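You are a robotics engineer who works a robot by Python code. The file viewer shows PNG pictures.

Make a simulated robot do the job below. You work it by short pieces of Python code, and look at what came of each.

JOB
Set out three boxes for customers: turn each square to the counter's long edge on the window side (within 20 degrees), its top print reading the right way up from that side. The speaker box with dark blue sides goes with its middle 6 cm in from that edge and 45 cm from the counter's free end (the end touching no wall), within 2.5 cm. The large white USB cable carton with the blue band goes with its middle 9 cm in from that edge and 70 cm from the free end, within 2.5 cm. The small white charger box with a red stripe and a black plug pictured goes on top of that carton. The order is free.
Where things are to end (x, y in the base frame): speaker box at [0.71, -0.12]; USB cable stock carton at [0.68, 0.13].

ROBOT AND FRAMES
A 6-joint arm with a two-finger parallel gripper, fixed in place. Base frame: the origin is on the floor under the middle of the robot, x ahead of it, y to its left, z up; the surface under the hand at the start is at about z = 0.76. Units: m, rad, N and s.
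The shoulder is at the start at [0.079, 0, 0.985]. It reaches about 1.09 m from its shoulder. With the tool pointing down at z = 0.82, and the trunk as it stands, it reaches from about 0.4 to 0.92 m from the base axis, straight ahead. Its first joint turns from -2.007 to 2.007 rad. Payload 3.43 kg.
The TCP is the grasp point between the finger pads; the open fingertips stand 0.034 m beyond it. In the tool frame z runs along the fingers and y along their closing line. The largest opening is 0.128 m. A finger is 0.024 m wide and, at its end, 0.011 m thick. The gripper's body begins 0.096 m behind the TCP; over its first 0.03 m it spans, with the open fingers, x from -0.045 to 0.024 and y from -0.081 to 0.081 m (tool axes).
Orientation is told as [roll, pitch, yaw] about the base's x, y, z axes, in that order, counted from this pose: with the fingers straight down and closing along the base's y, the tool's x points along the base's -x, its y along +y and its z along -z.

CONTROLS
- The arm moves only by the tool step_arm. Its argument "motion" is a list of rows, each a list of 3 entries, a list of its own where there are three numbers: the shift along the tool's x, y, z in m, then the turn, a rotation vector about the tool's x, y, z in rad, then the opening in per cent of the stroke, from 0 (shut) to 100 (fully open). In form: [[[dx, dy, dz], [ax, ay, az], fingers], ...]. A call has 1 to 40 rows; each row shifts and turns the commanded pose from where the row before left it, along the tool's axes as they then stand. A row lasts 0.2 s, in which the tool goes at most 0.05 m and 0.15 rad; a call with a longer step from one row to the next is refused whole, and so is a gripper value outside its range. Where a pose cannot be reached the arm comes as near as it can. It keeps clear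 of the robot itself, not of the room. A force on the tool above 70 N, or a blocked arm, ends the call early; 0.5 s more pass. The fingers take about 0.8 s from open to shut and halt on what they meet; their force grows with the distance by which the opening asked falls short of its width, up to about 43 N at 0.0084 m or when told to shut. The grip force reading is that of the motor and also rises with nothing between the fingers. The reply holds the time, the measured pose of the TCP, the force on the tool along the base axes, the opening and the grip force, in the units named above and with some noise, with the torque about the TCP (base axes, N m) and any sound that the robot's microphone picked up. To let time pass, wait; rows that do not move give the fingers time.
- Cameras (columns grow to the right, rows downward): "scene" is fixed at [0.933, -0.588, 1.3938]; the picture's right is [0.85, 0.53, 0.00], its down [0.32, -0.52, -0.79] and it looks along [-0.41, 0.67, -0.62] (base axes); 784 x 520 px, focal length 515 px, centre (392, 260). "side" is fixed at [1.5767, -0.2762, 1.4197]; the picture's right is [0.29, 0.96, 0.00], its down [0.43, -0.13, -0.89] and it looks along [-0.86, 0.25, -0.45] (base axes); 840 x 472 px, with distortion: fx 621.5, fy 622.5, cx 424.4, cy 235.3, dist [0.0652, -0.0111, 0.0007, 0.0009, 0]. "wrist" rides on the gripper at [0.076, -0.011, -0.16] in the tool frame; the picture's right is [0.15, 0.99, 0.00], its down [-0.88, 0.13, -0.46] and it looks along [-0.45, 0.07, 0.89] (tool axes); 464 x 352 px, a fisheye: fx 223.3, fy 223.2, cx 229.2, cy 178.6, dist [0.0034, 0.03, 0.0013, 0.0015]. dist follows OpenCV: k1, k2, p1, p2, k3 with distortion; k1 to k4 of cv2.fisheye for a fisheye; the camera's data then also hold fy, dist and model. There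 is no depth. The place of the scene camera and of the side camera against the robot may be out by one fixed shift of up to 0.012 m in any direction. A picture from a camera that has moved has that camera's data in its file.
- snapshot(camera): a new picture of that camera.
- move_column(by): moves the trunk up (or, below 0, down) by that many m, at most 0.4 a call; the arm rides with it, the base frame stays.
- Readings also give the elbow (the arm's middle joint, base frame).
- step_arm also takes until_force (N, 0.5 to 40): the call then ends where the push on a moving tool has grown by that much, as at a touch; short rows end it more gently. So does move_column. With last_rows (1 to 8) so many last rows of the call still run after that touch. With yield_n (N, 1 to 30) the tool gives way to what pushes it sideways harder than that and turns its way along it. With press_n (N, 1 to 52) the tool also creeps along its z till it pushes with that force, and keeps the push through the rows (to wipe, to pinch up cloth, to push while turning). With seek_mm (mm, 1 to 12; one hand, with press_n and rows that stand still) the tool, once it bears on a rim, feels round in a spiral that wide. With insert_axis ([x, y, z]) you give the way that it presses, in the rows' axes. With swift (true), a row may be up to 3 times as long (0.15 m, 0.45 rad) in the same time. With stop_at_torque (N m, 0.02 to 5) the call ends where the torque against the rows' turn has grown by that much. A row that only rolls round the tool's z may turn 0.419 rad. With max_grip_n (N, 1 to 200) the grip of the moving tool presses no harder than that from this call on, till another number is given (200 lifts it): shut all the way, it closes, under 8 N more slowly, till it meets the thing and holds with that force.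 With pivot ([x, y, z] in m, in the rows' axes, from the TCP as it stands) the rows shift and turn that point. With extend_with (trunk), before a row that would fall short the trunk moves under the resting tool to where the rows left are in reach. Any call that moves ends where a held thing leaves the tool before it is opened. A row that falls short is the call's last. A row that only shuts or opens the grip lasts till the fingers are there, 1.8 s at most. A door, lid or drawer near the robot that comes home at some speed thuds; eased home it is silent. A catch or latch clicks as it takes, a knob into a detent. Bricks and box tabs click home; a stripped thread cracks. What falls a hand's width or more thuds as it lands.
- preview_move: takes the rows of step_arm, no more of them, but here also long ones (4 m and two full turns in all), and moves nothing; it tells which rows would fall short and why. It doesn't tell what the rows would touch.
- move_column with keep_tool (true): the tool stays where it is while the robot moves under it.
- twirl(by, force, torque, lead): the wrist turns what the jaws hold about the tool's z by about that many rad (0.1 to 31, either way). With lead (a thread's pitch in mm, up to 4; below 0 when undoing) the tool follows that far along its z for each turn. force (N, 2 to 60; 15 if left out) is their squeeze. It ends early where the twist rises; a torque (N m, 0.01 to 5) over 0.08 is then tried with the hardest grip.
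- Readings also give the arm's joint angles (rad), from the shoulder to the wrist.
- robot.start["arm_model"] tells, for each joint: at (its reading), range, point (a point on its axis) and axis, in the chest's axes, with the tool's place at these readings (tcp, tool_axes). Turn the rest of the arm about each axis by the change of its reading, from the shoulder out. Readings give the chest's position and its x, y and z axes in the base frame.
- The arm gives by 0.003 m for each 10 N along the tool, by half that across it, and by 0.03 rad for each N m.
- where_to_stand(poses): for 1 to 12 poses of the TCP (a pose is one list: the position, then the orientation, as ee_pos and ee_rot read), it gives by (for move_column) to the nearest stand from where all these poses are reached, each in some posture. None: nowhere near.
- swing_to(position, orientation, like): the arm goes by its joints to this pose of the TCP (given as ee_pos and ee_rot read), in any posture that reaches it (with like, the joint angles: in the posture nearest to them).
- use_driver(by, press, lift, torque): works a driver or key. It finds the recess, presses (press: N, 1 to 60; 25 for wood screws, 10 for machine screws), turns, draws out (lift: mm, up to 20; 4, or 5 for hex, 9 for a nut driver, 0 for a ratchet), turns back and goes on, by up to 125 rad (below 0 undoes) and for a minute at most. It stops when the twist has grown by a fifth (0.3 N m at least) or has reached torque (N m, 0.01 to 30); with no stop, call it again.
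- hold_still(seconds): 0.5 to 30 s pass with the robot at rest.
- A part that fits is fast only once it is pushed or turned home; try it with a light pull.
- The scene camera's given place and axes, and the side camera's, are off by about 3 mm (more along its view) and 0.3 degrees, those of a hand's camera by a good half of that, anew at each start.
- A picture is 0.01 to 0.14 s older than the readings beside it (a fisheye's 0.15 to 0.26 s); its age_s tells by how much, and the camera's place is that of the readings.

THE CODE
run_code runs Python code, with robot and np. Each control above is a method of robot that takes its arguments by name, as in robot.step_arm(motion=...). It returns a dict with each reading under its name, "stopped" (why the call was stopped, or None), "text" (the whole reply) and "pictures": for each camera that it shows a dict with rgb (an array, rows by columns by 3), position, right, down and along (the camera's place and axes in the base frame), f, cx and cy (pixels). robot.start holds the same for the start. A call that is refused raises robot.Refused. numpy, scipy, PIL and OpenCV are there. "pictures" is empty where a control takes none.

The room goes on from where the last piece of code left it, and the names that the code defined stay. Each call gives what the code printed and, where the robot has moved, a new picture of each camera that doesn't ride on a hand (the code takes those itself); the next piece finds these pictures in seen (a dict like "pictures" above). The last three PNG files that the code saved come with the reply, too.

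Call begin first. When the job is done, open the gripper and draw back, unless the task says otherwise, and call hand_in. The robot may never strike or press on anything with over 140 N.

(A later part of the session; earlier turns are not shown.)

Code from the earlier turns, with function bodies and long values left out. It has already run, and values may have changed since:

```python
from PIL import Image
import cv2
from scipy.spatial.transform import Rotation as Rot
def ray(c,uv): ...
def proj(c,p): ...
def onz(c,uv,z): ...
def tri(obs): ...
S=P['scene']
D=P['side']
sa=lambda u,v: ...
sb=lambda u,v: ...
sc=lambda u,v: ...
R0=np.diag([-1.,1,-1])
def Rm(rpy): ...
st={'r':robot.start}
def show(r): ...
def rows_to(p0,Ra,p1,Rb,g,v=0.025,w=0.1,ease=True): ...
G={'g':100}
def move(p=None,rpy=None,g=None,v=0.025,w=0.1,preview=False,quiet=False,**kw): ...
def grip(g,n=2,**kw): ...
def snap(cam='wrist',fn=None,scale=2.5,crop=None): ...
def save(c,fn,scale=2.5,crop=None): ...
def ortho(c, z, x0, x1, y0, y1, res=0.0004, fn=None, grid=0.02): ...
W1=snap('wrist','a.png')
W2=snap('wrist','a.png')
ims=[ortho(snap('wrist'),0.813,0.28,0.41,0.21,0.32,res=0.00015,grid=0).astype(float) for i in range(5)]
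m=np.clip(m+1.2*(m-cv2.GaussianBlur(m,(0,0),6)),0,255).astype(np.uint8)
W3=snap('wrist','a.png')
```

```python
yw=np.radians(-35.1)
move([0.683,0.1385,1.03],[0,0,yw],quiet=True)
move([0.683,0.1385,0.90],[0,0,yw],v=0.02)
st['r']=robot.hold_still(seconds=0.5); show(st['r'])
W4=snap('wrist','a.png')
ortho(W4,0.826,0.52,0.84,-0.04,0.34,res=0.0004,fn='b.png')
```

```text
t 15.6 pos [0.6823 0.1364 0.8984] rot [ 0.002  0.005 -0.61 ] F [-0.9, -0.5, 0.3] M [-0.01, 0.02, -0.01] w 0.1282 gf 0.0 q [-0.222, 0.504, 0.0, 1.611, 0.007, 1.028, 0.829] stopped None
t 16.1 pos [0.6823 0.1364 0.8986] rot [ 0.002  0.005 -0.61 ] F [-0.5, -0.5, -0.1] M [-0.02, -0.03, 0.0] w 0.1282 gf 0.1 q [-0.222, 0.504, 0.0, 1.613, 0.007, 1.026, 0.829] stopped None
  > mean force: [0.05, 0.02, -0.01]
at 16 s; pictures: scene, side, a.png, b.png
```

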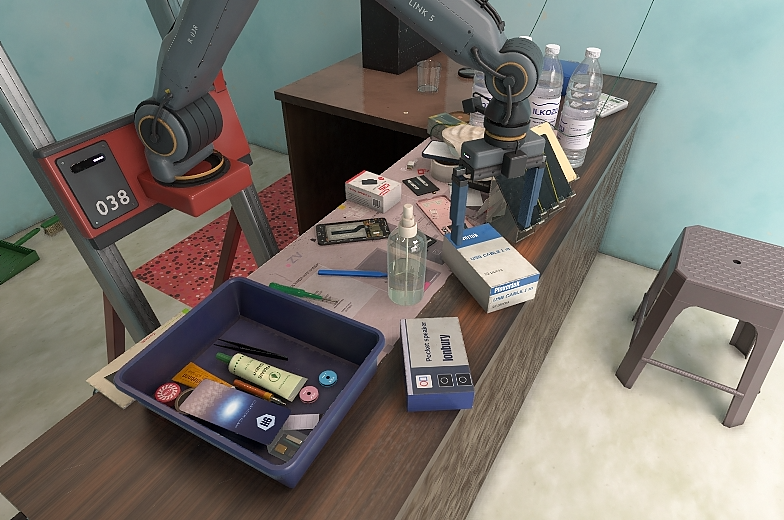

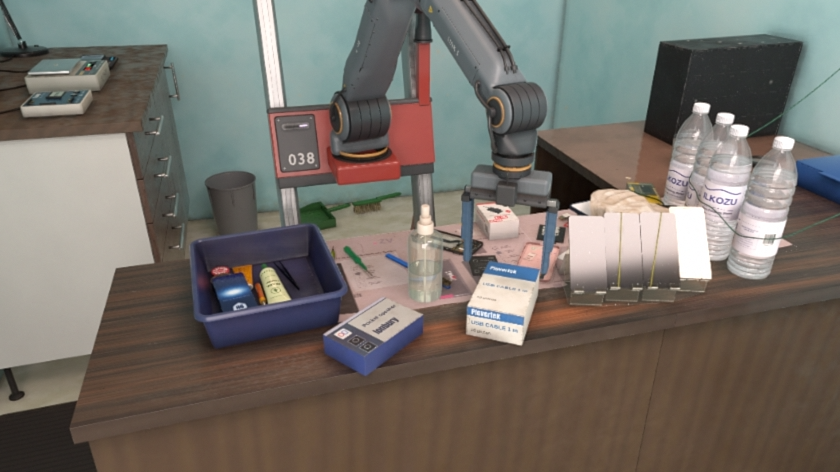

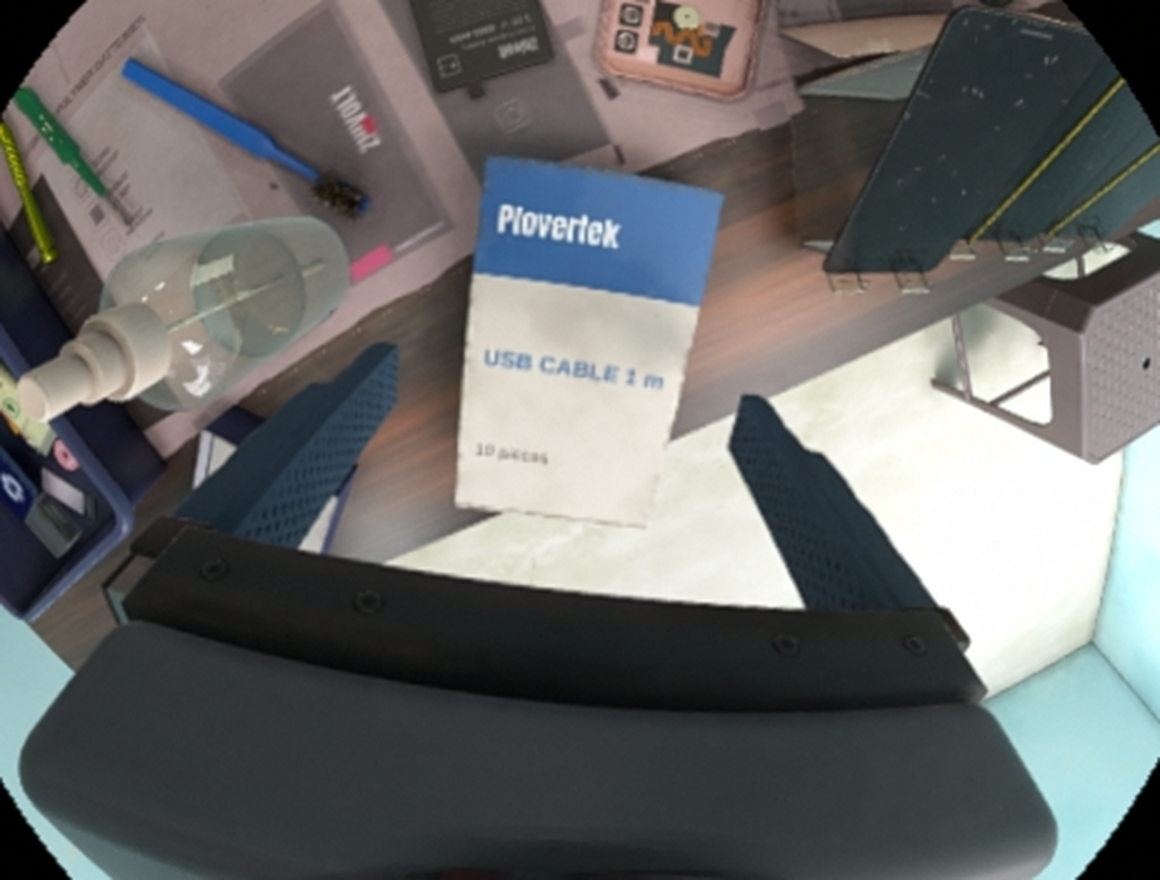

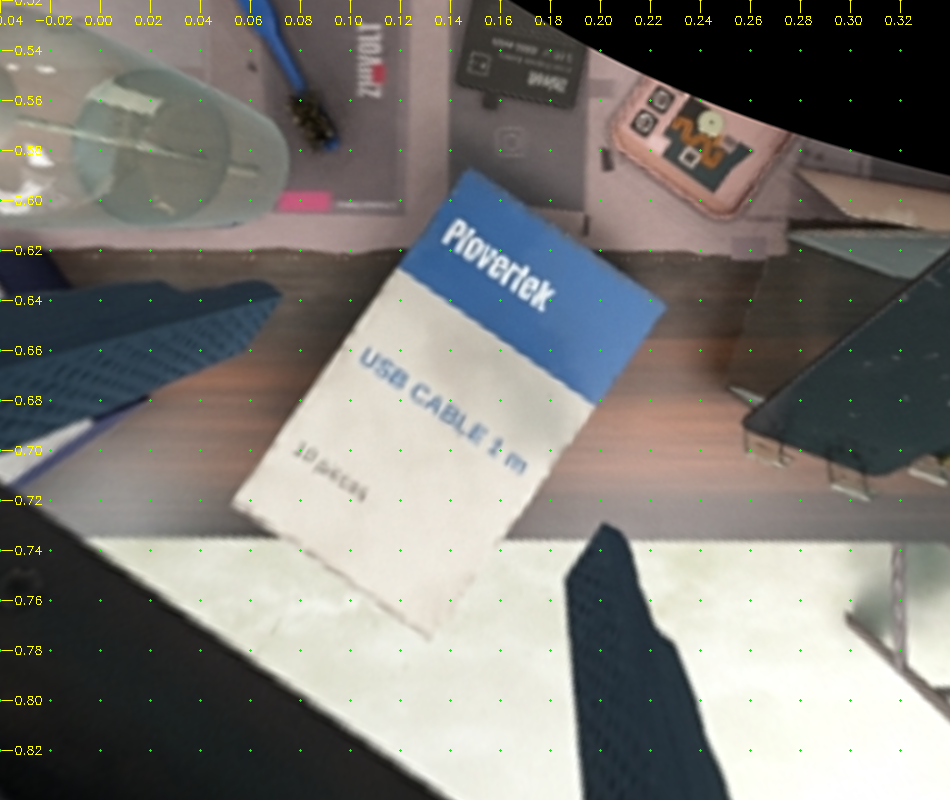

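```python
r=move([0.6825,0.1395,0.866],[0,0,yw],v=0.015)
r=move([0.6825,0.1395,0.810],[0,0,yw],v=0.005,until_force=5)
if not r['stopped']:
    grip(0,n=3,max_grip_n=22)
    st['r']=robot.hold_still(seconds=0.7); show(st['r'])
W5=snap('wrist','a.png')
```

```text
t 17.4 pos [0.6838 0.1419 0.8661] rot [-0.003 -0.003 -0.618] F [0.3, 0.6, -0.1] M [-0.03, 0.01, 0.0] w 0.1282 gf 0.1 q [-0.232, 0.541, 0.0, 1.635, -0.003, 0.963, 0.852] stopped None
t 20.5 pos [0.6819 0.1402 0.8101] rot [-0.003 -0.002 -0.608] F [0.2, -0.9, 0.0] M [-0.03, 0.05, 0.0] w 0.1282 gf 0.0 q [-0.229, 0.609, 0.0, 1.676, -0.003, 0.855, 0.841] stopped None
t 23.0 pos [0.6808 0.1387 0.8091] rot [-0.001 -0.004 -0.608] F [-0.6, -0.4, -0.1] M [-0.25, -0.11, 0.02] w 0.0981 gf 21.0 q [-0.229, 0.609, 0.0, 1.677, -0.002, 0.853, 0.838] stopped None
  > mean force: [-0.08, 0.06, 0.44]
t 23.7 pos [0.6808 0.1385 0.8091] rot [-0.001 -0.002 -0.608] F [0.8, 1.0, 0.1] M [0.3, 0.18, -0.12] w 0.0981 gf 20.7 q [-0.229, 0.609, 0.0, 1.677, -0.003, 0.853, 0.838] stopped None
  > mean force: [-0.19, -0.58, 1.38]
at 24 s; pictures: scene, side, a.png
```

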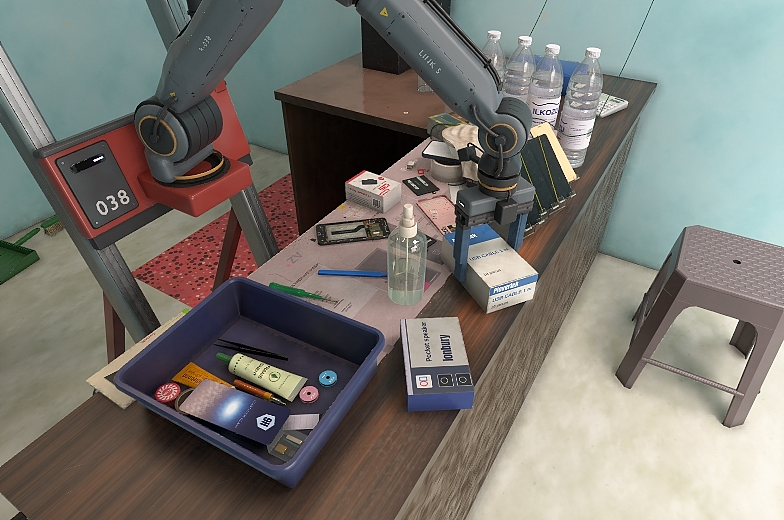

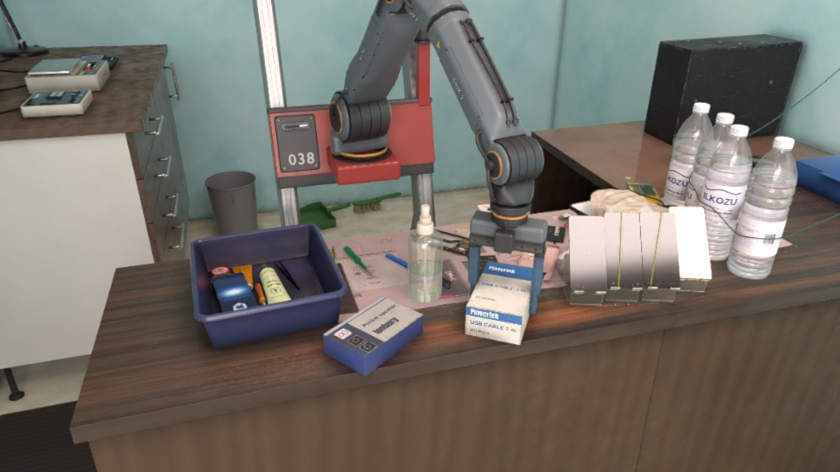

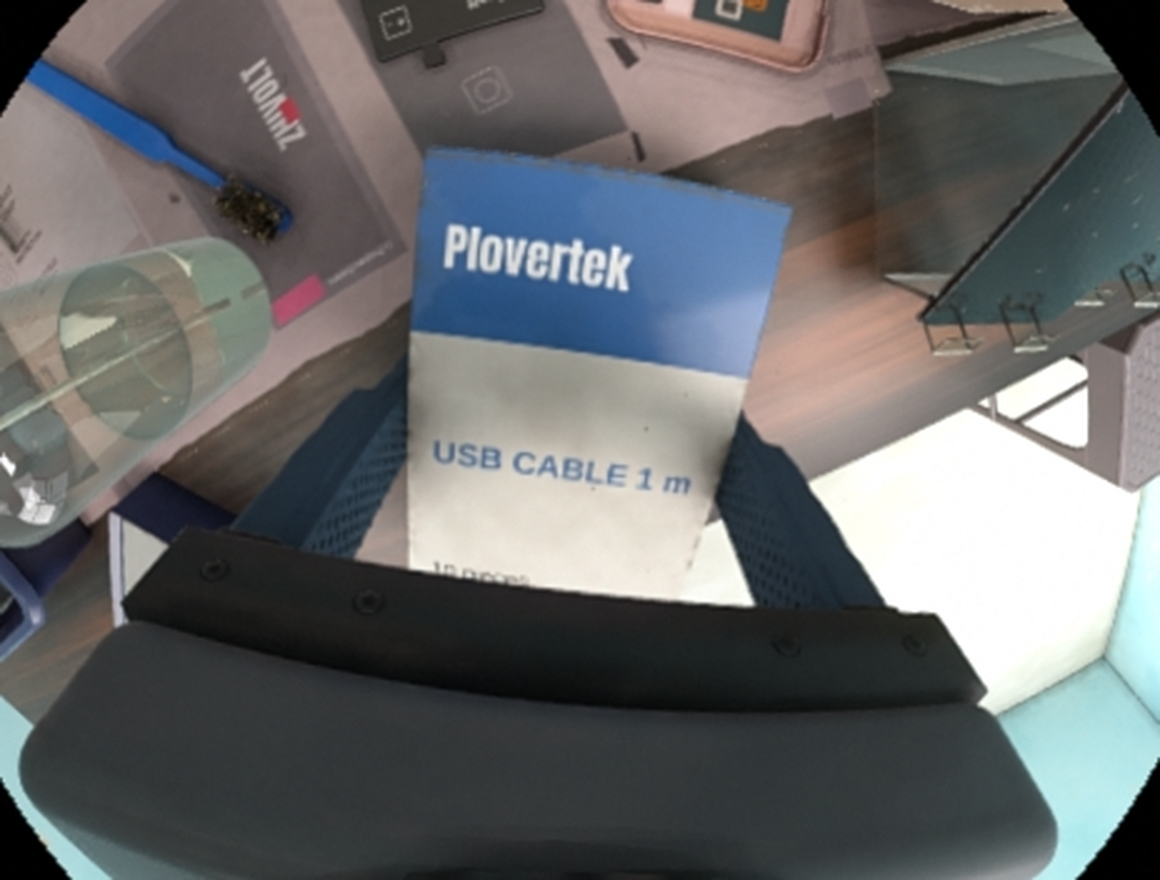

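```python
r=move([0.681,0.1385,0.834],[0,0,-0.608],v=0.008)
st['r']=robot.hold_still(seconds=0.7); show(st['r'])
if abs(st['r']['grip_width']-0.098)<0.004 and not r['stopped']:
    r=move([0.68,0.13,0.834],[0,0,0],v=0.008,w=0.06)
    st['r']=robot.hold_still(seconds=0.7); show(st['r'])
W6=snap('wrist','a.png')
ortho(W6,0.849,0.52,0.84,-0.04,0.34,res=0.0004,fn='b.png')
```

```text
t 25.1 pos [0.6808 0.1392 0.8346] rot [-0.001 -0.002 -0.608] F [-0.8, -0.1, -2.2] M [0.05, -0.03, 0.0] w 0.0981 gf 20.4 q [-0.229, 0.576, 0.0, 1.665, -0.002, 0.899, 0.838] stopped None
t 25.8 pos [0.6808 0.1392 0.8344] rot [-0.001 -0.002 -0.608] F [-0.5, 0.4, -2.7] M [0.0, 0.03, 0.0] w 0.0981 gf 20.1 q [-0.229, 0.576, 0.0, 1.665, -0.002, 0.899, 0.838] stopped None
  > mean force: [0.05, -0.4, -3.11]
t 28.9 pos [0.6809 0.1302 0.8342] rot [0.002 0.002 0.   ] F [0.4, 0.3, -3.6] M [0.0, 0.02, 0.01] w 0.0981 gf 20.4 q [-0.211, 0.571, 0.0, 1.674, 0.003, 0.897, 0.209] stopped None
t 29.6 pos [0.6808 0.1301 0.8342] rot [ 0.002  0.002 -0.002] F [0.3, 1.0, -3.5] M [-0.03, -0.01, 0.04] w 0.0981 gf 20.5 q [-0.211, 0.571, 0.0, 1.674, 0.003, 0.897, 0.211] stopped None
  > mean force: [-0.2, 0.21, -2.92]
at 30 s; pictures: scene, side, a.png, b.png
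```

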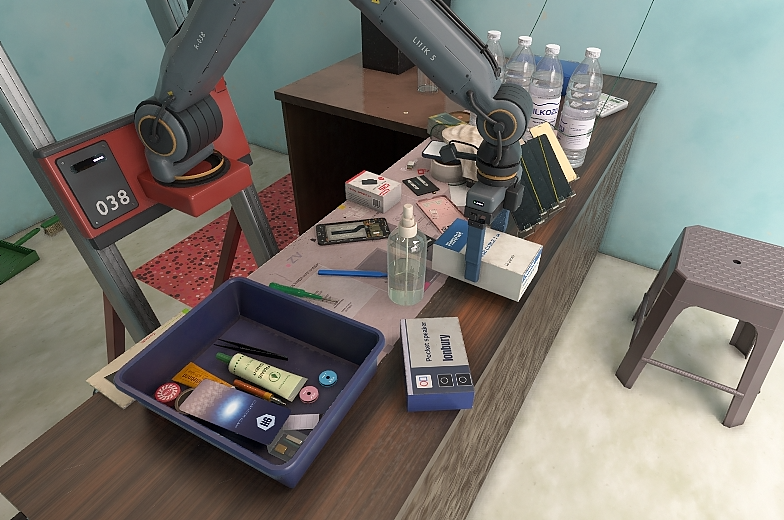

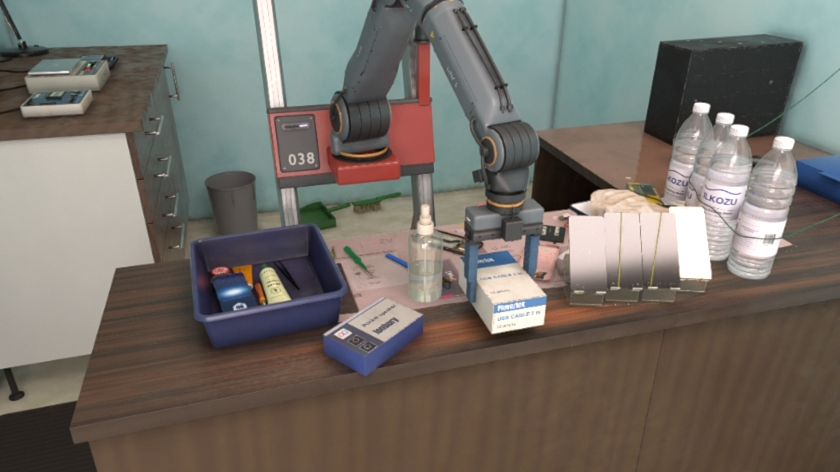

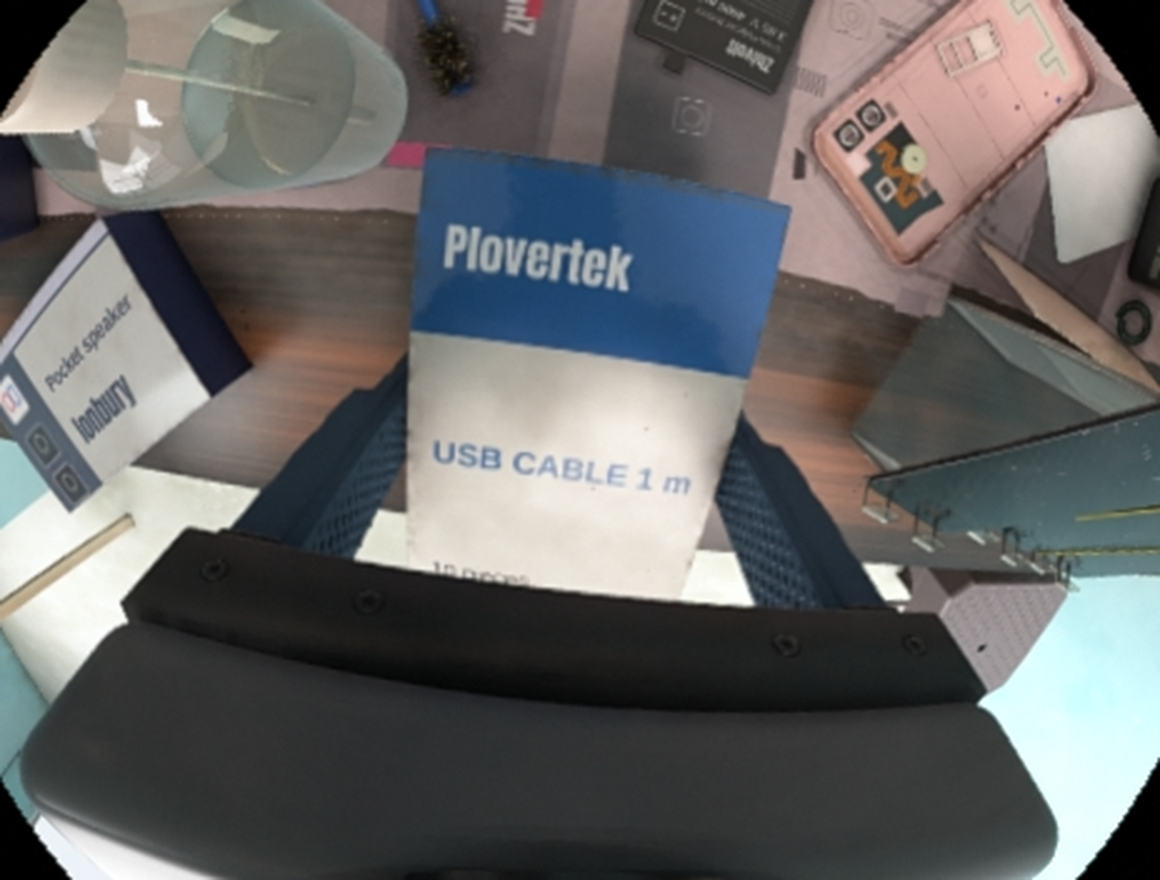

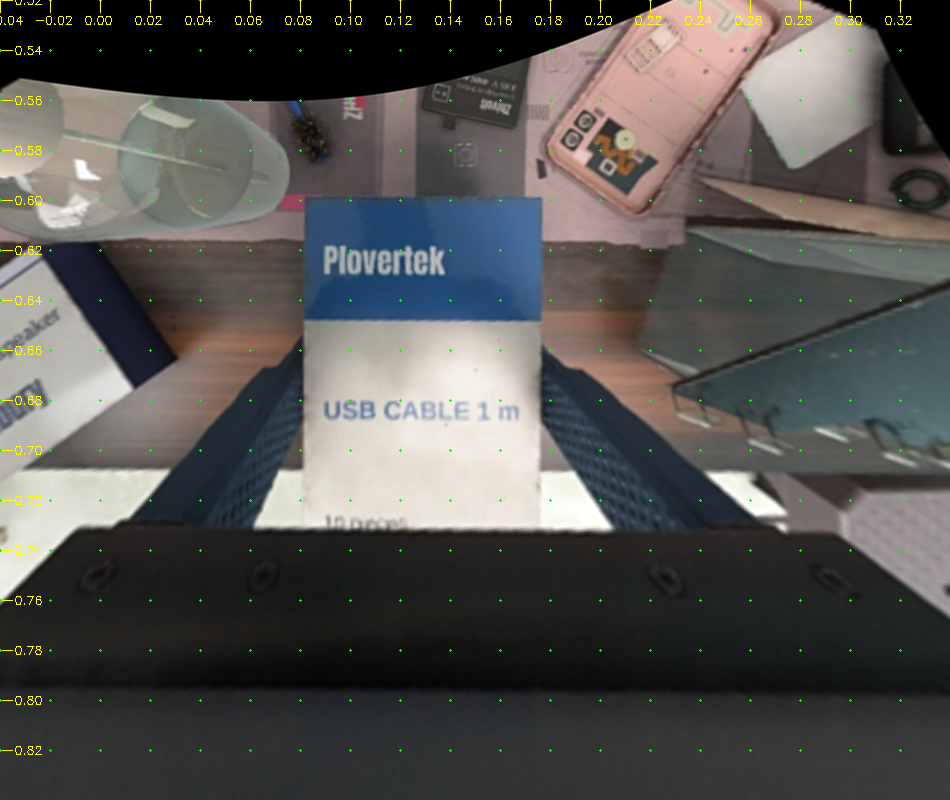

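```python
r=move([0.679,0.13,0.817],[0,0,0],v=0.006)
r=move([0.679,0.13,0.804],[0,0,0],v=0.0015,until_force=4)
st['r']=robot.hold_still(seconds=0.7); show(st['r'])
```

```text
t 30.9 pos [0.6784 0.1304 0.8169] rot [ 0.002  0.002 -0.002] F [0.3, -0.1, -2.4] M [0.04, -0.03, 0.0] w 0.0981 gf 20.8 q [-0.213, 0.592, 0.0, 1.688, 0.003, 0.864, 0.213] stopped None
t 33.2 pos [0.6807 0.1303 0.8098] rot [ 0.001 -0.002 -0.003] F [0.2, -0.1, -2.3] M [-0.07, -0.07, -0.01] w 0.0981 gf 20.1 q [-0.213, 0.602, 0.0, 1.689, 0.0, 0.848, 0.215] stopped stopped in row 9: the force on the tool changed by as much as was asked; the commanded pose now lies on the row's line, as far along as the tool got
  > stopped in row 9: the force on the tool changed by as much as was asked; the commanded pose now lies on the row's line, as far along as the tool got
t 34.0 pos [0.6807 0.1303 0.8099] rot [ 0.003  0.    -0.003] F [-0.3, -0.3, -2.1] M [-0.03, -0.07, 0.0] w 0.0981 gf 20.3 q [-0.213, 0.602, 0.0, 1.689, 0.002, 0.85, 0.215] stopped None
  > mean force: [-0.19, -0.37, -1.69]
at 34 s; pictures: scene, side
```

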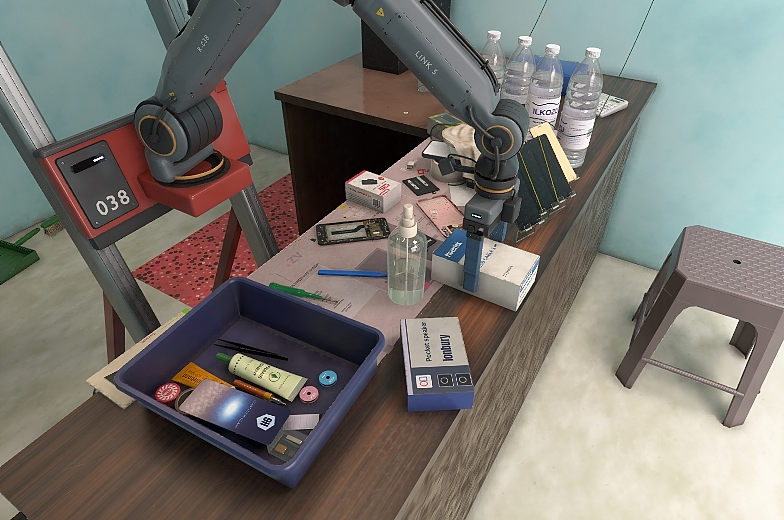

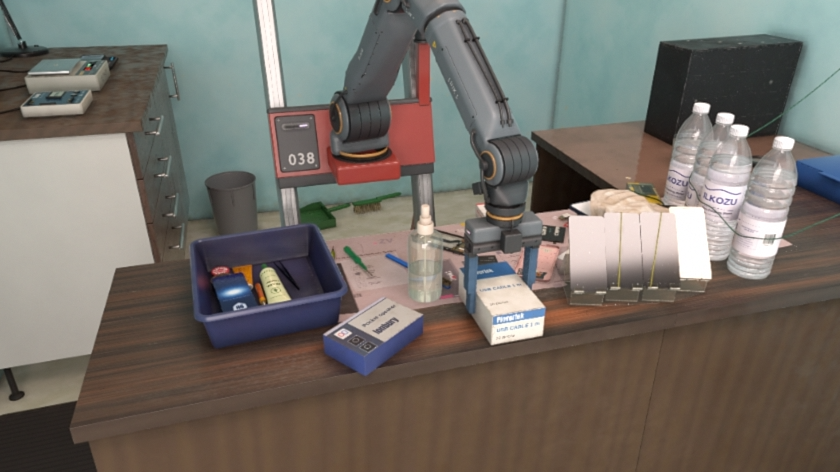

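```python
r=move([0.6805,0.1303,0.809],[0,0,0],v=0.0015,quiet=True)
grip(100,n=3)
move([0.6805,0.1303,0.88],[0,0,0],v=0.015,quiet=True)
move([0.69,0.13,1.03],[0,0,0])
st['r']=robot.hold_still(seconds=0.5)
W7=snap('wrist')
ortho(W7,0.819,0.52,0.84,-0.04,0.34,res=0.0005,fn='a.png')
move([0.73,-0.13,1.03],[0,0,0])
st['r']=robot.hold_still(seconds=0.5)
W8=snap('wrist','b.png')
ortho(W8,0.798,0.52,0.84,-0.30,0.08,res=0.0004,fn='c.png')
print(tri([(S,sa(412,872)),(D,sb(208,485))]))
```

```text
t 35.7 pos [0.6786 0.1296 0.81  ] rot [ 0.001 -0.002 -0.001] F [0.2, -0.6, -0.5] M [-0.01, -0.01, -0.01] w 0.128 gf 0.1 q [-0.213, 0.602, 0.0, 1.693, 0.0, 0.845, 0.215] stopped None
  > mean force: [-0.04, 0.12, 0.19]
t 39.7 pos [0.6894 0.13   1.0301] rot [-0.001  0.     0.005] F [-0.6, -0.7, -1.2] M [0.01, -0.02, -0.02] w 0.128 gf 0.0 q [-0.209, 0.419, 0.0, 1.421, -0.002, 1.304, 0.206] stopped None
t 43.2 pos [ 0.7313 -0.1313  1.0294] rot [0.    0.    0.005] F [0.3, -0.5, 0.4] M [0.05, 0.01, -0.01] w 0.128 gf 0.1 q [0.197, 0.524, 0.0, 1.257, 0.0, 1.361, -0.202] stopped None
(array([ 0.6438, -0.1456,  0.843 ]), [0.005543500499728001, 0.005543500499728079])
at 44 s; pictures: scene, side, a.png, b.png, c.png
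```

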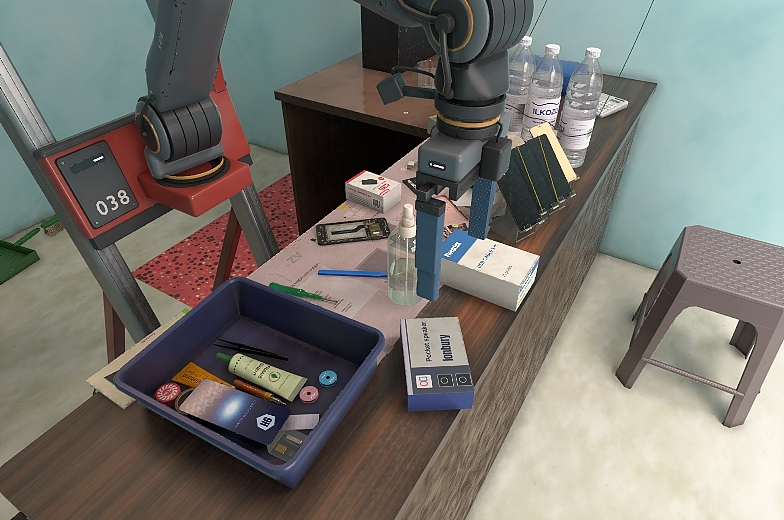

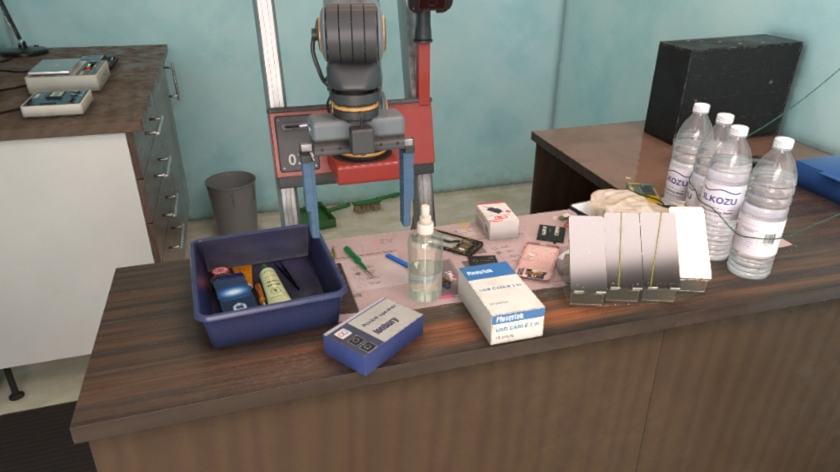

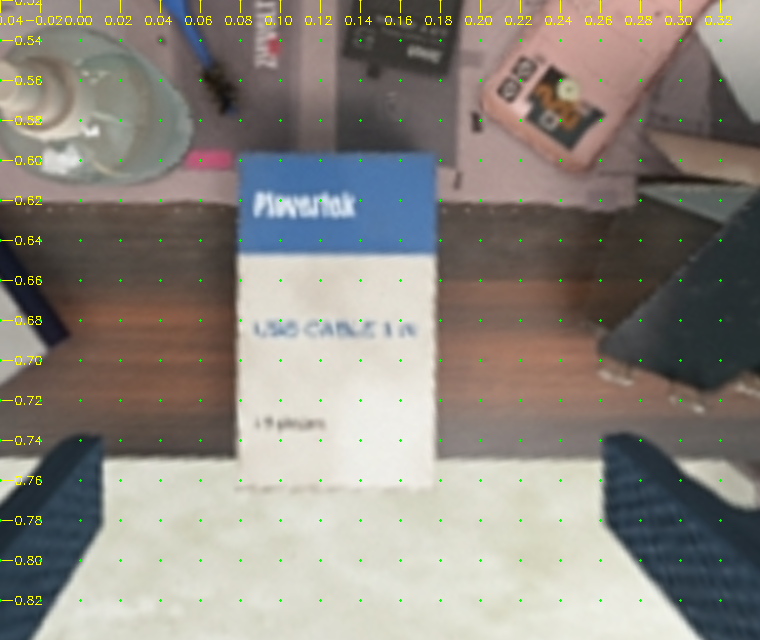

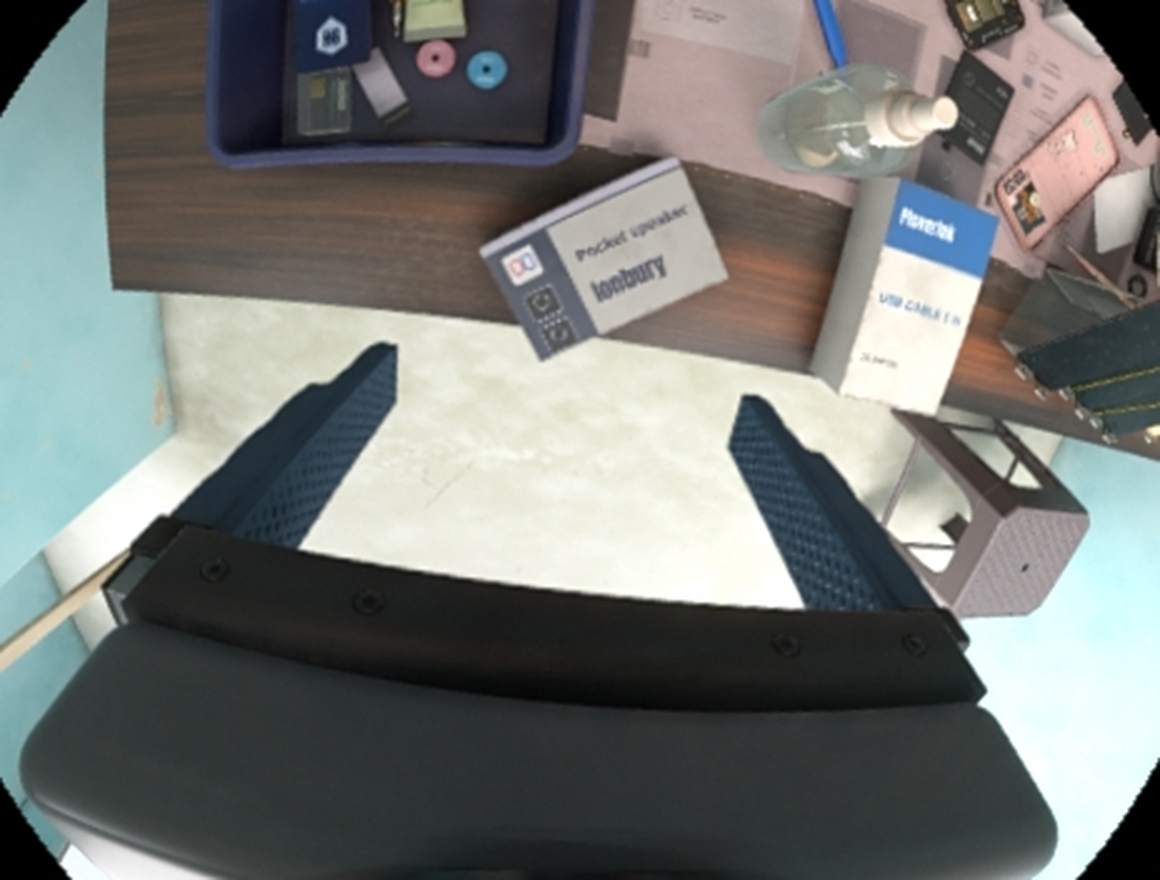

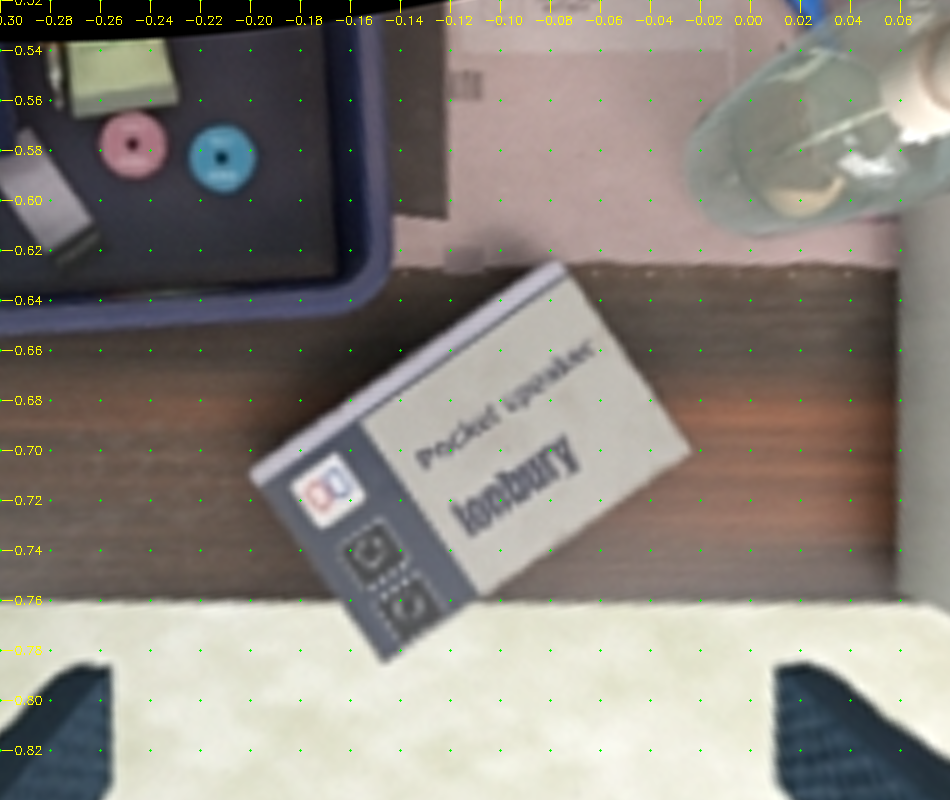

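```python
cS=np.array([0.7045,-0.1118]); a=np.radians(34.8)
n=np.array([np.cos(a),np.sin(a)]); t=np.array([-np.sin(a),np.cos(a)])
gp=cS+0.028*t+0.001*n
ywS=a+np.pi/2
print(gp,ywS)
move([gp[0],gp[1],1.03],[0,0,ywS],preview=True)
move([gp[0],gp[1],1.03],[0,0,ywS],g=85,w=0.13)
move([gp[0],gp[1],0.895],[0,0,ywS],v=0.02)
st['r']=robot.hold_still(seconds=0.5); show(st['r'])
W9=snap('wrist','a.png')
ortho(W9,0.798,0.56,0.82,-0.26,0.04,res=0.0003,fn='b.png')
ortho(W9,0.84,0.56,0.82,-0.26,0.04,res=0.0003,fn='c.png')
```

```text
[ 0.6893 -0.0882] 2.178170906488923
every row is in reach
t 47.9 pos [ 0.6879 -0.0875  1.0293] rot [0.001 0.007 2.178] F [0.1, 0.3, 0.1] M [-0.02, 0.02, 0.0] w 0.109 gf 0.1 q [0.141, 0.396, 0.0, 1.452, -0.003, 1.29, -2.318] stopped None
t 50.2 pos [ 0.6908 -0.0858  0.8946] rot [-0.001 -0.006  2.176] F [-0.3, 0.3, -0.3] M [-0.05, 0.01, -0.04] w 0.109 gf 0.0 q [0.143, 0.506, 0.0, 1.62, 0.003, 1.021, -2.321] stopped None
t 50.7 pos [ 0.6909 -0.0857  0.8946] rot [-0.001 -0.006  2.176] F [0.7, 0.0, 0.3] M [0.0, -0.03, 0.0] w 0.109 gf 0.1 q [0.143, 0.506, 0.0, 1.62, 0.003, 1.021, -2.321] stopped None
  > mean force: [-0.27, 0.0, -0.06]
at 51 s; pictures: scene, side, a.png, b.png, c.png
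```

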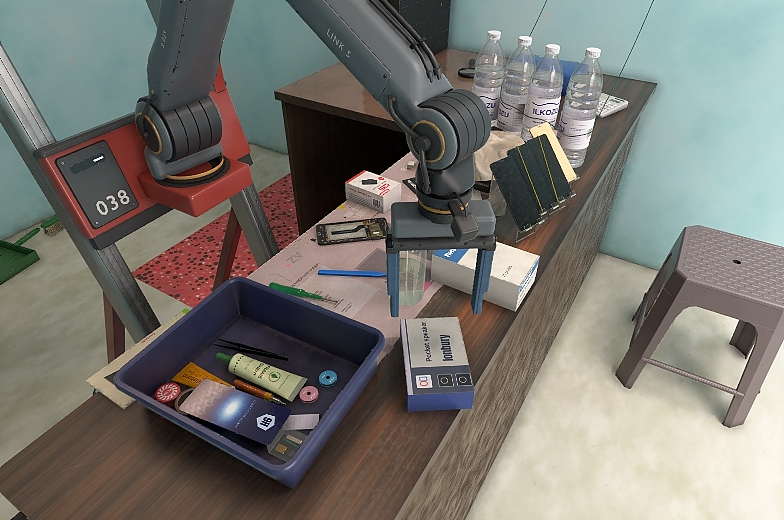

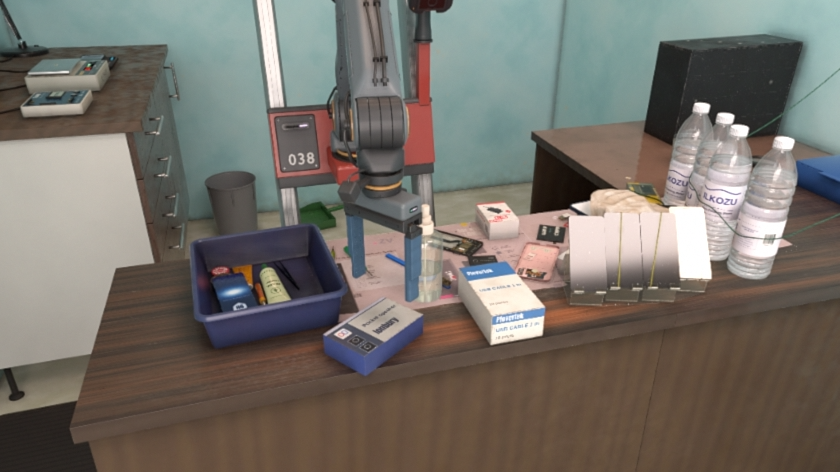

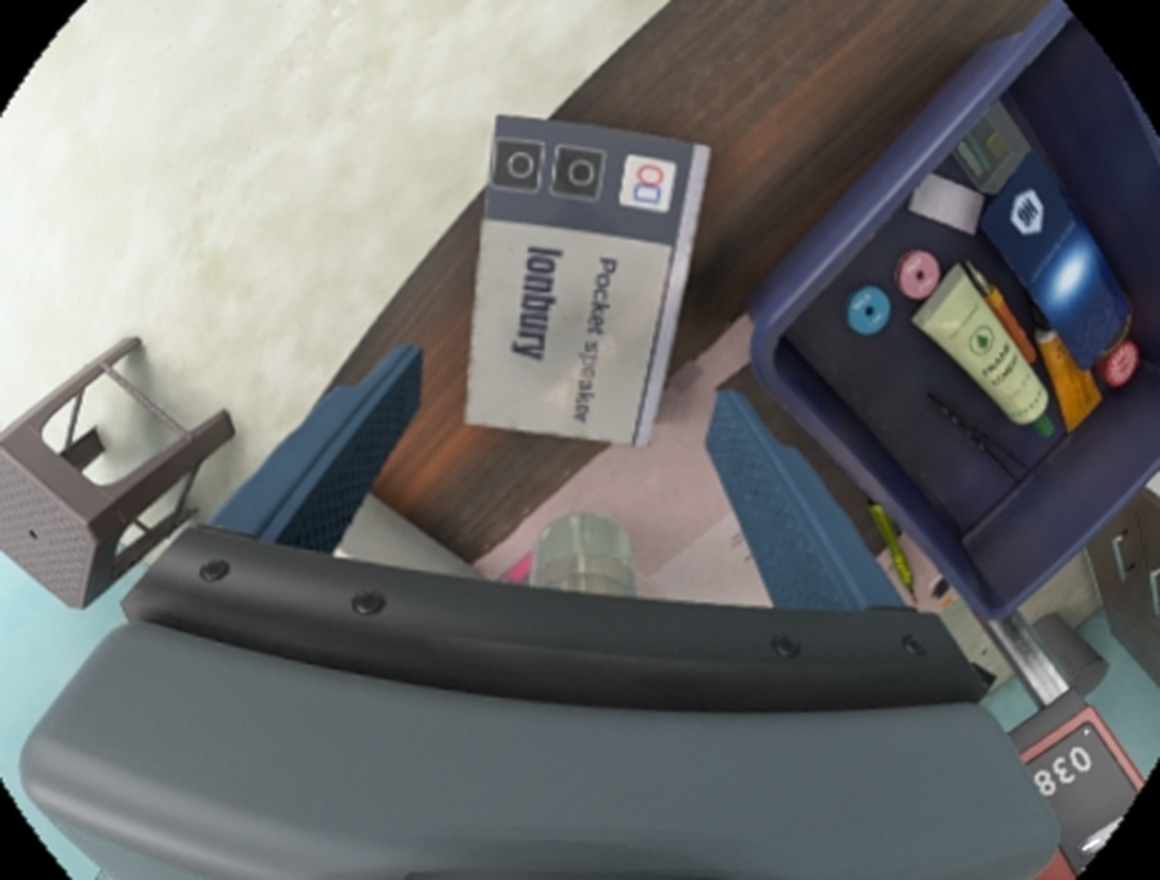

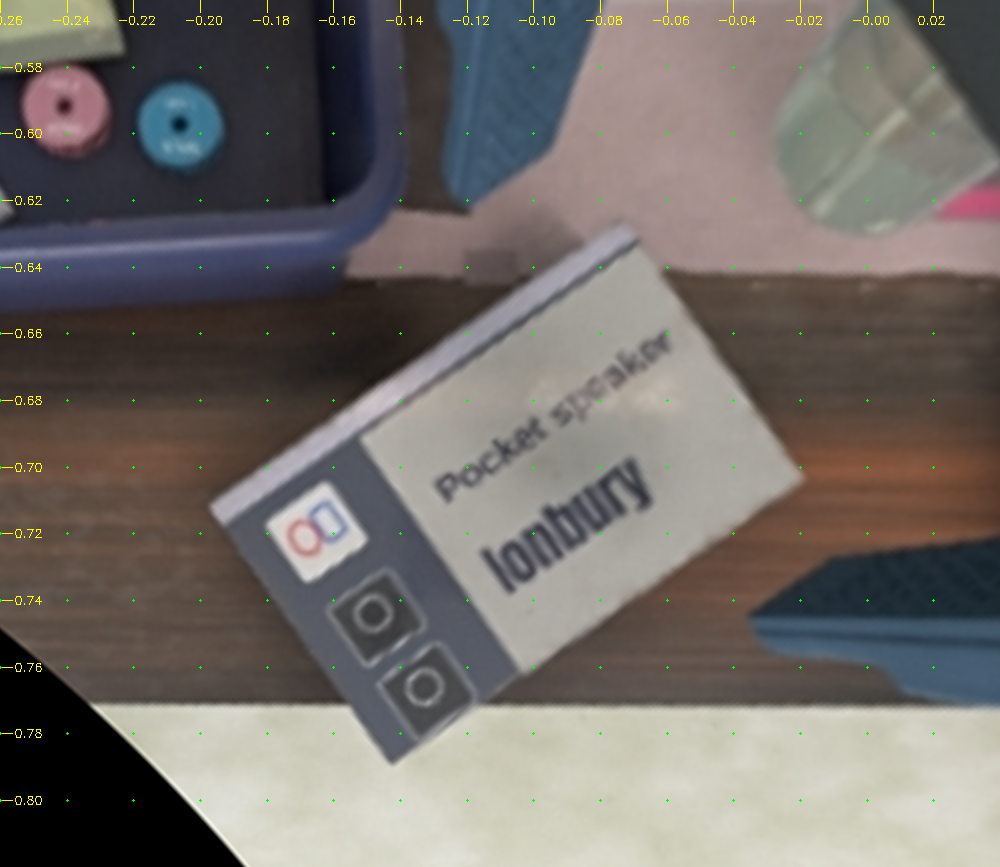

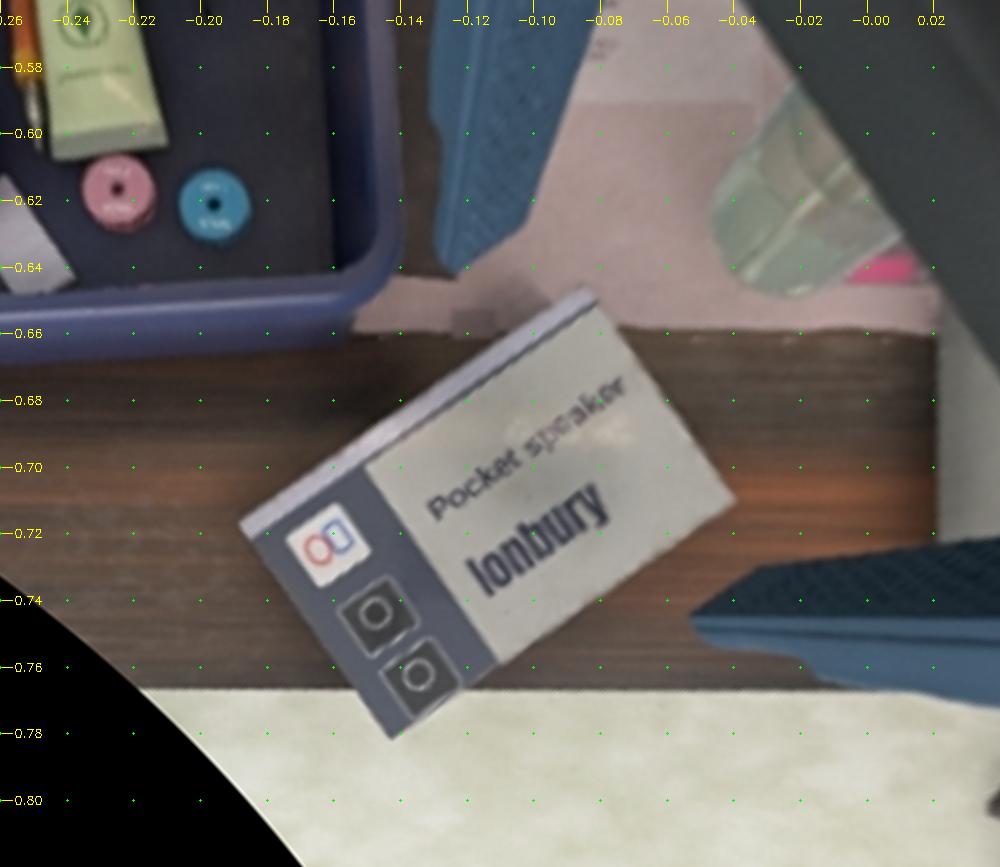

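```python
cS=np.array([0.7066,-0.109]); gp=cS+0.027*t
r=move([gp[0],gp[1],0.88],[0,0,ywS],v=0.008)
r=move([gp[0],gp[1],0.842],[0,0,ywS],v=0.005,until_force=4)
if not r['stopped']:
    r=move([gp[0],gp[1],0.804],[0,0,ywS],v=0.004,until_force=4)
W10=snap('wrist','a.png')
ortho(W10,0.798,0.56,0.82,-0.26,0.04,res=0.0003,fn='b.png')
```

```text
t 51.7 pos [ 0.6894 -0.0886  0.8806] rot [0.    0.004 2.177] F [-0.6, -1.0, -1.1] M [0.01, 0.01, 0.06] w 0.109 gf 0.1 q [0.143, 0.518, 0.0, 1.635, -0.003, 0.984, -2.318] stopped None
t 54.1 pos [ 0.6929 -0.0868  0.8427] rot [ 0.001 -0.005  2.175] F [-0.2, -1.5, -0.4] M [0.0, 0.02, 0.01] w 0.109 gf 0.1 q [0.143, 0.571, 0.0, 1.653, 0.003, 0.922, -2.321] stopped None
t 56.8 pos [ 0.6907 -0.0858  0.804 ] rot [0.    0.    2.182] F [0.2, 0.3, -0.5] M [0.02, 0.02, 0.03] w 0.109 gf 0.1 q [0.14, 0.618, 0.0, 1.681, 0.0, 0.845, -2.321] stopped None
at 57 s; pictures: scene, side, a.png, b.png
```

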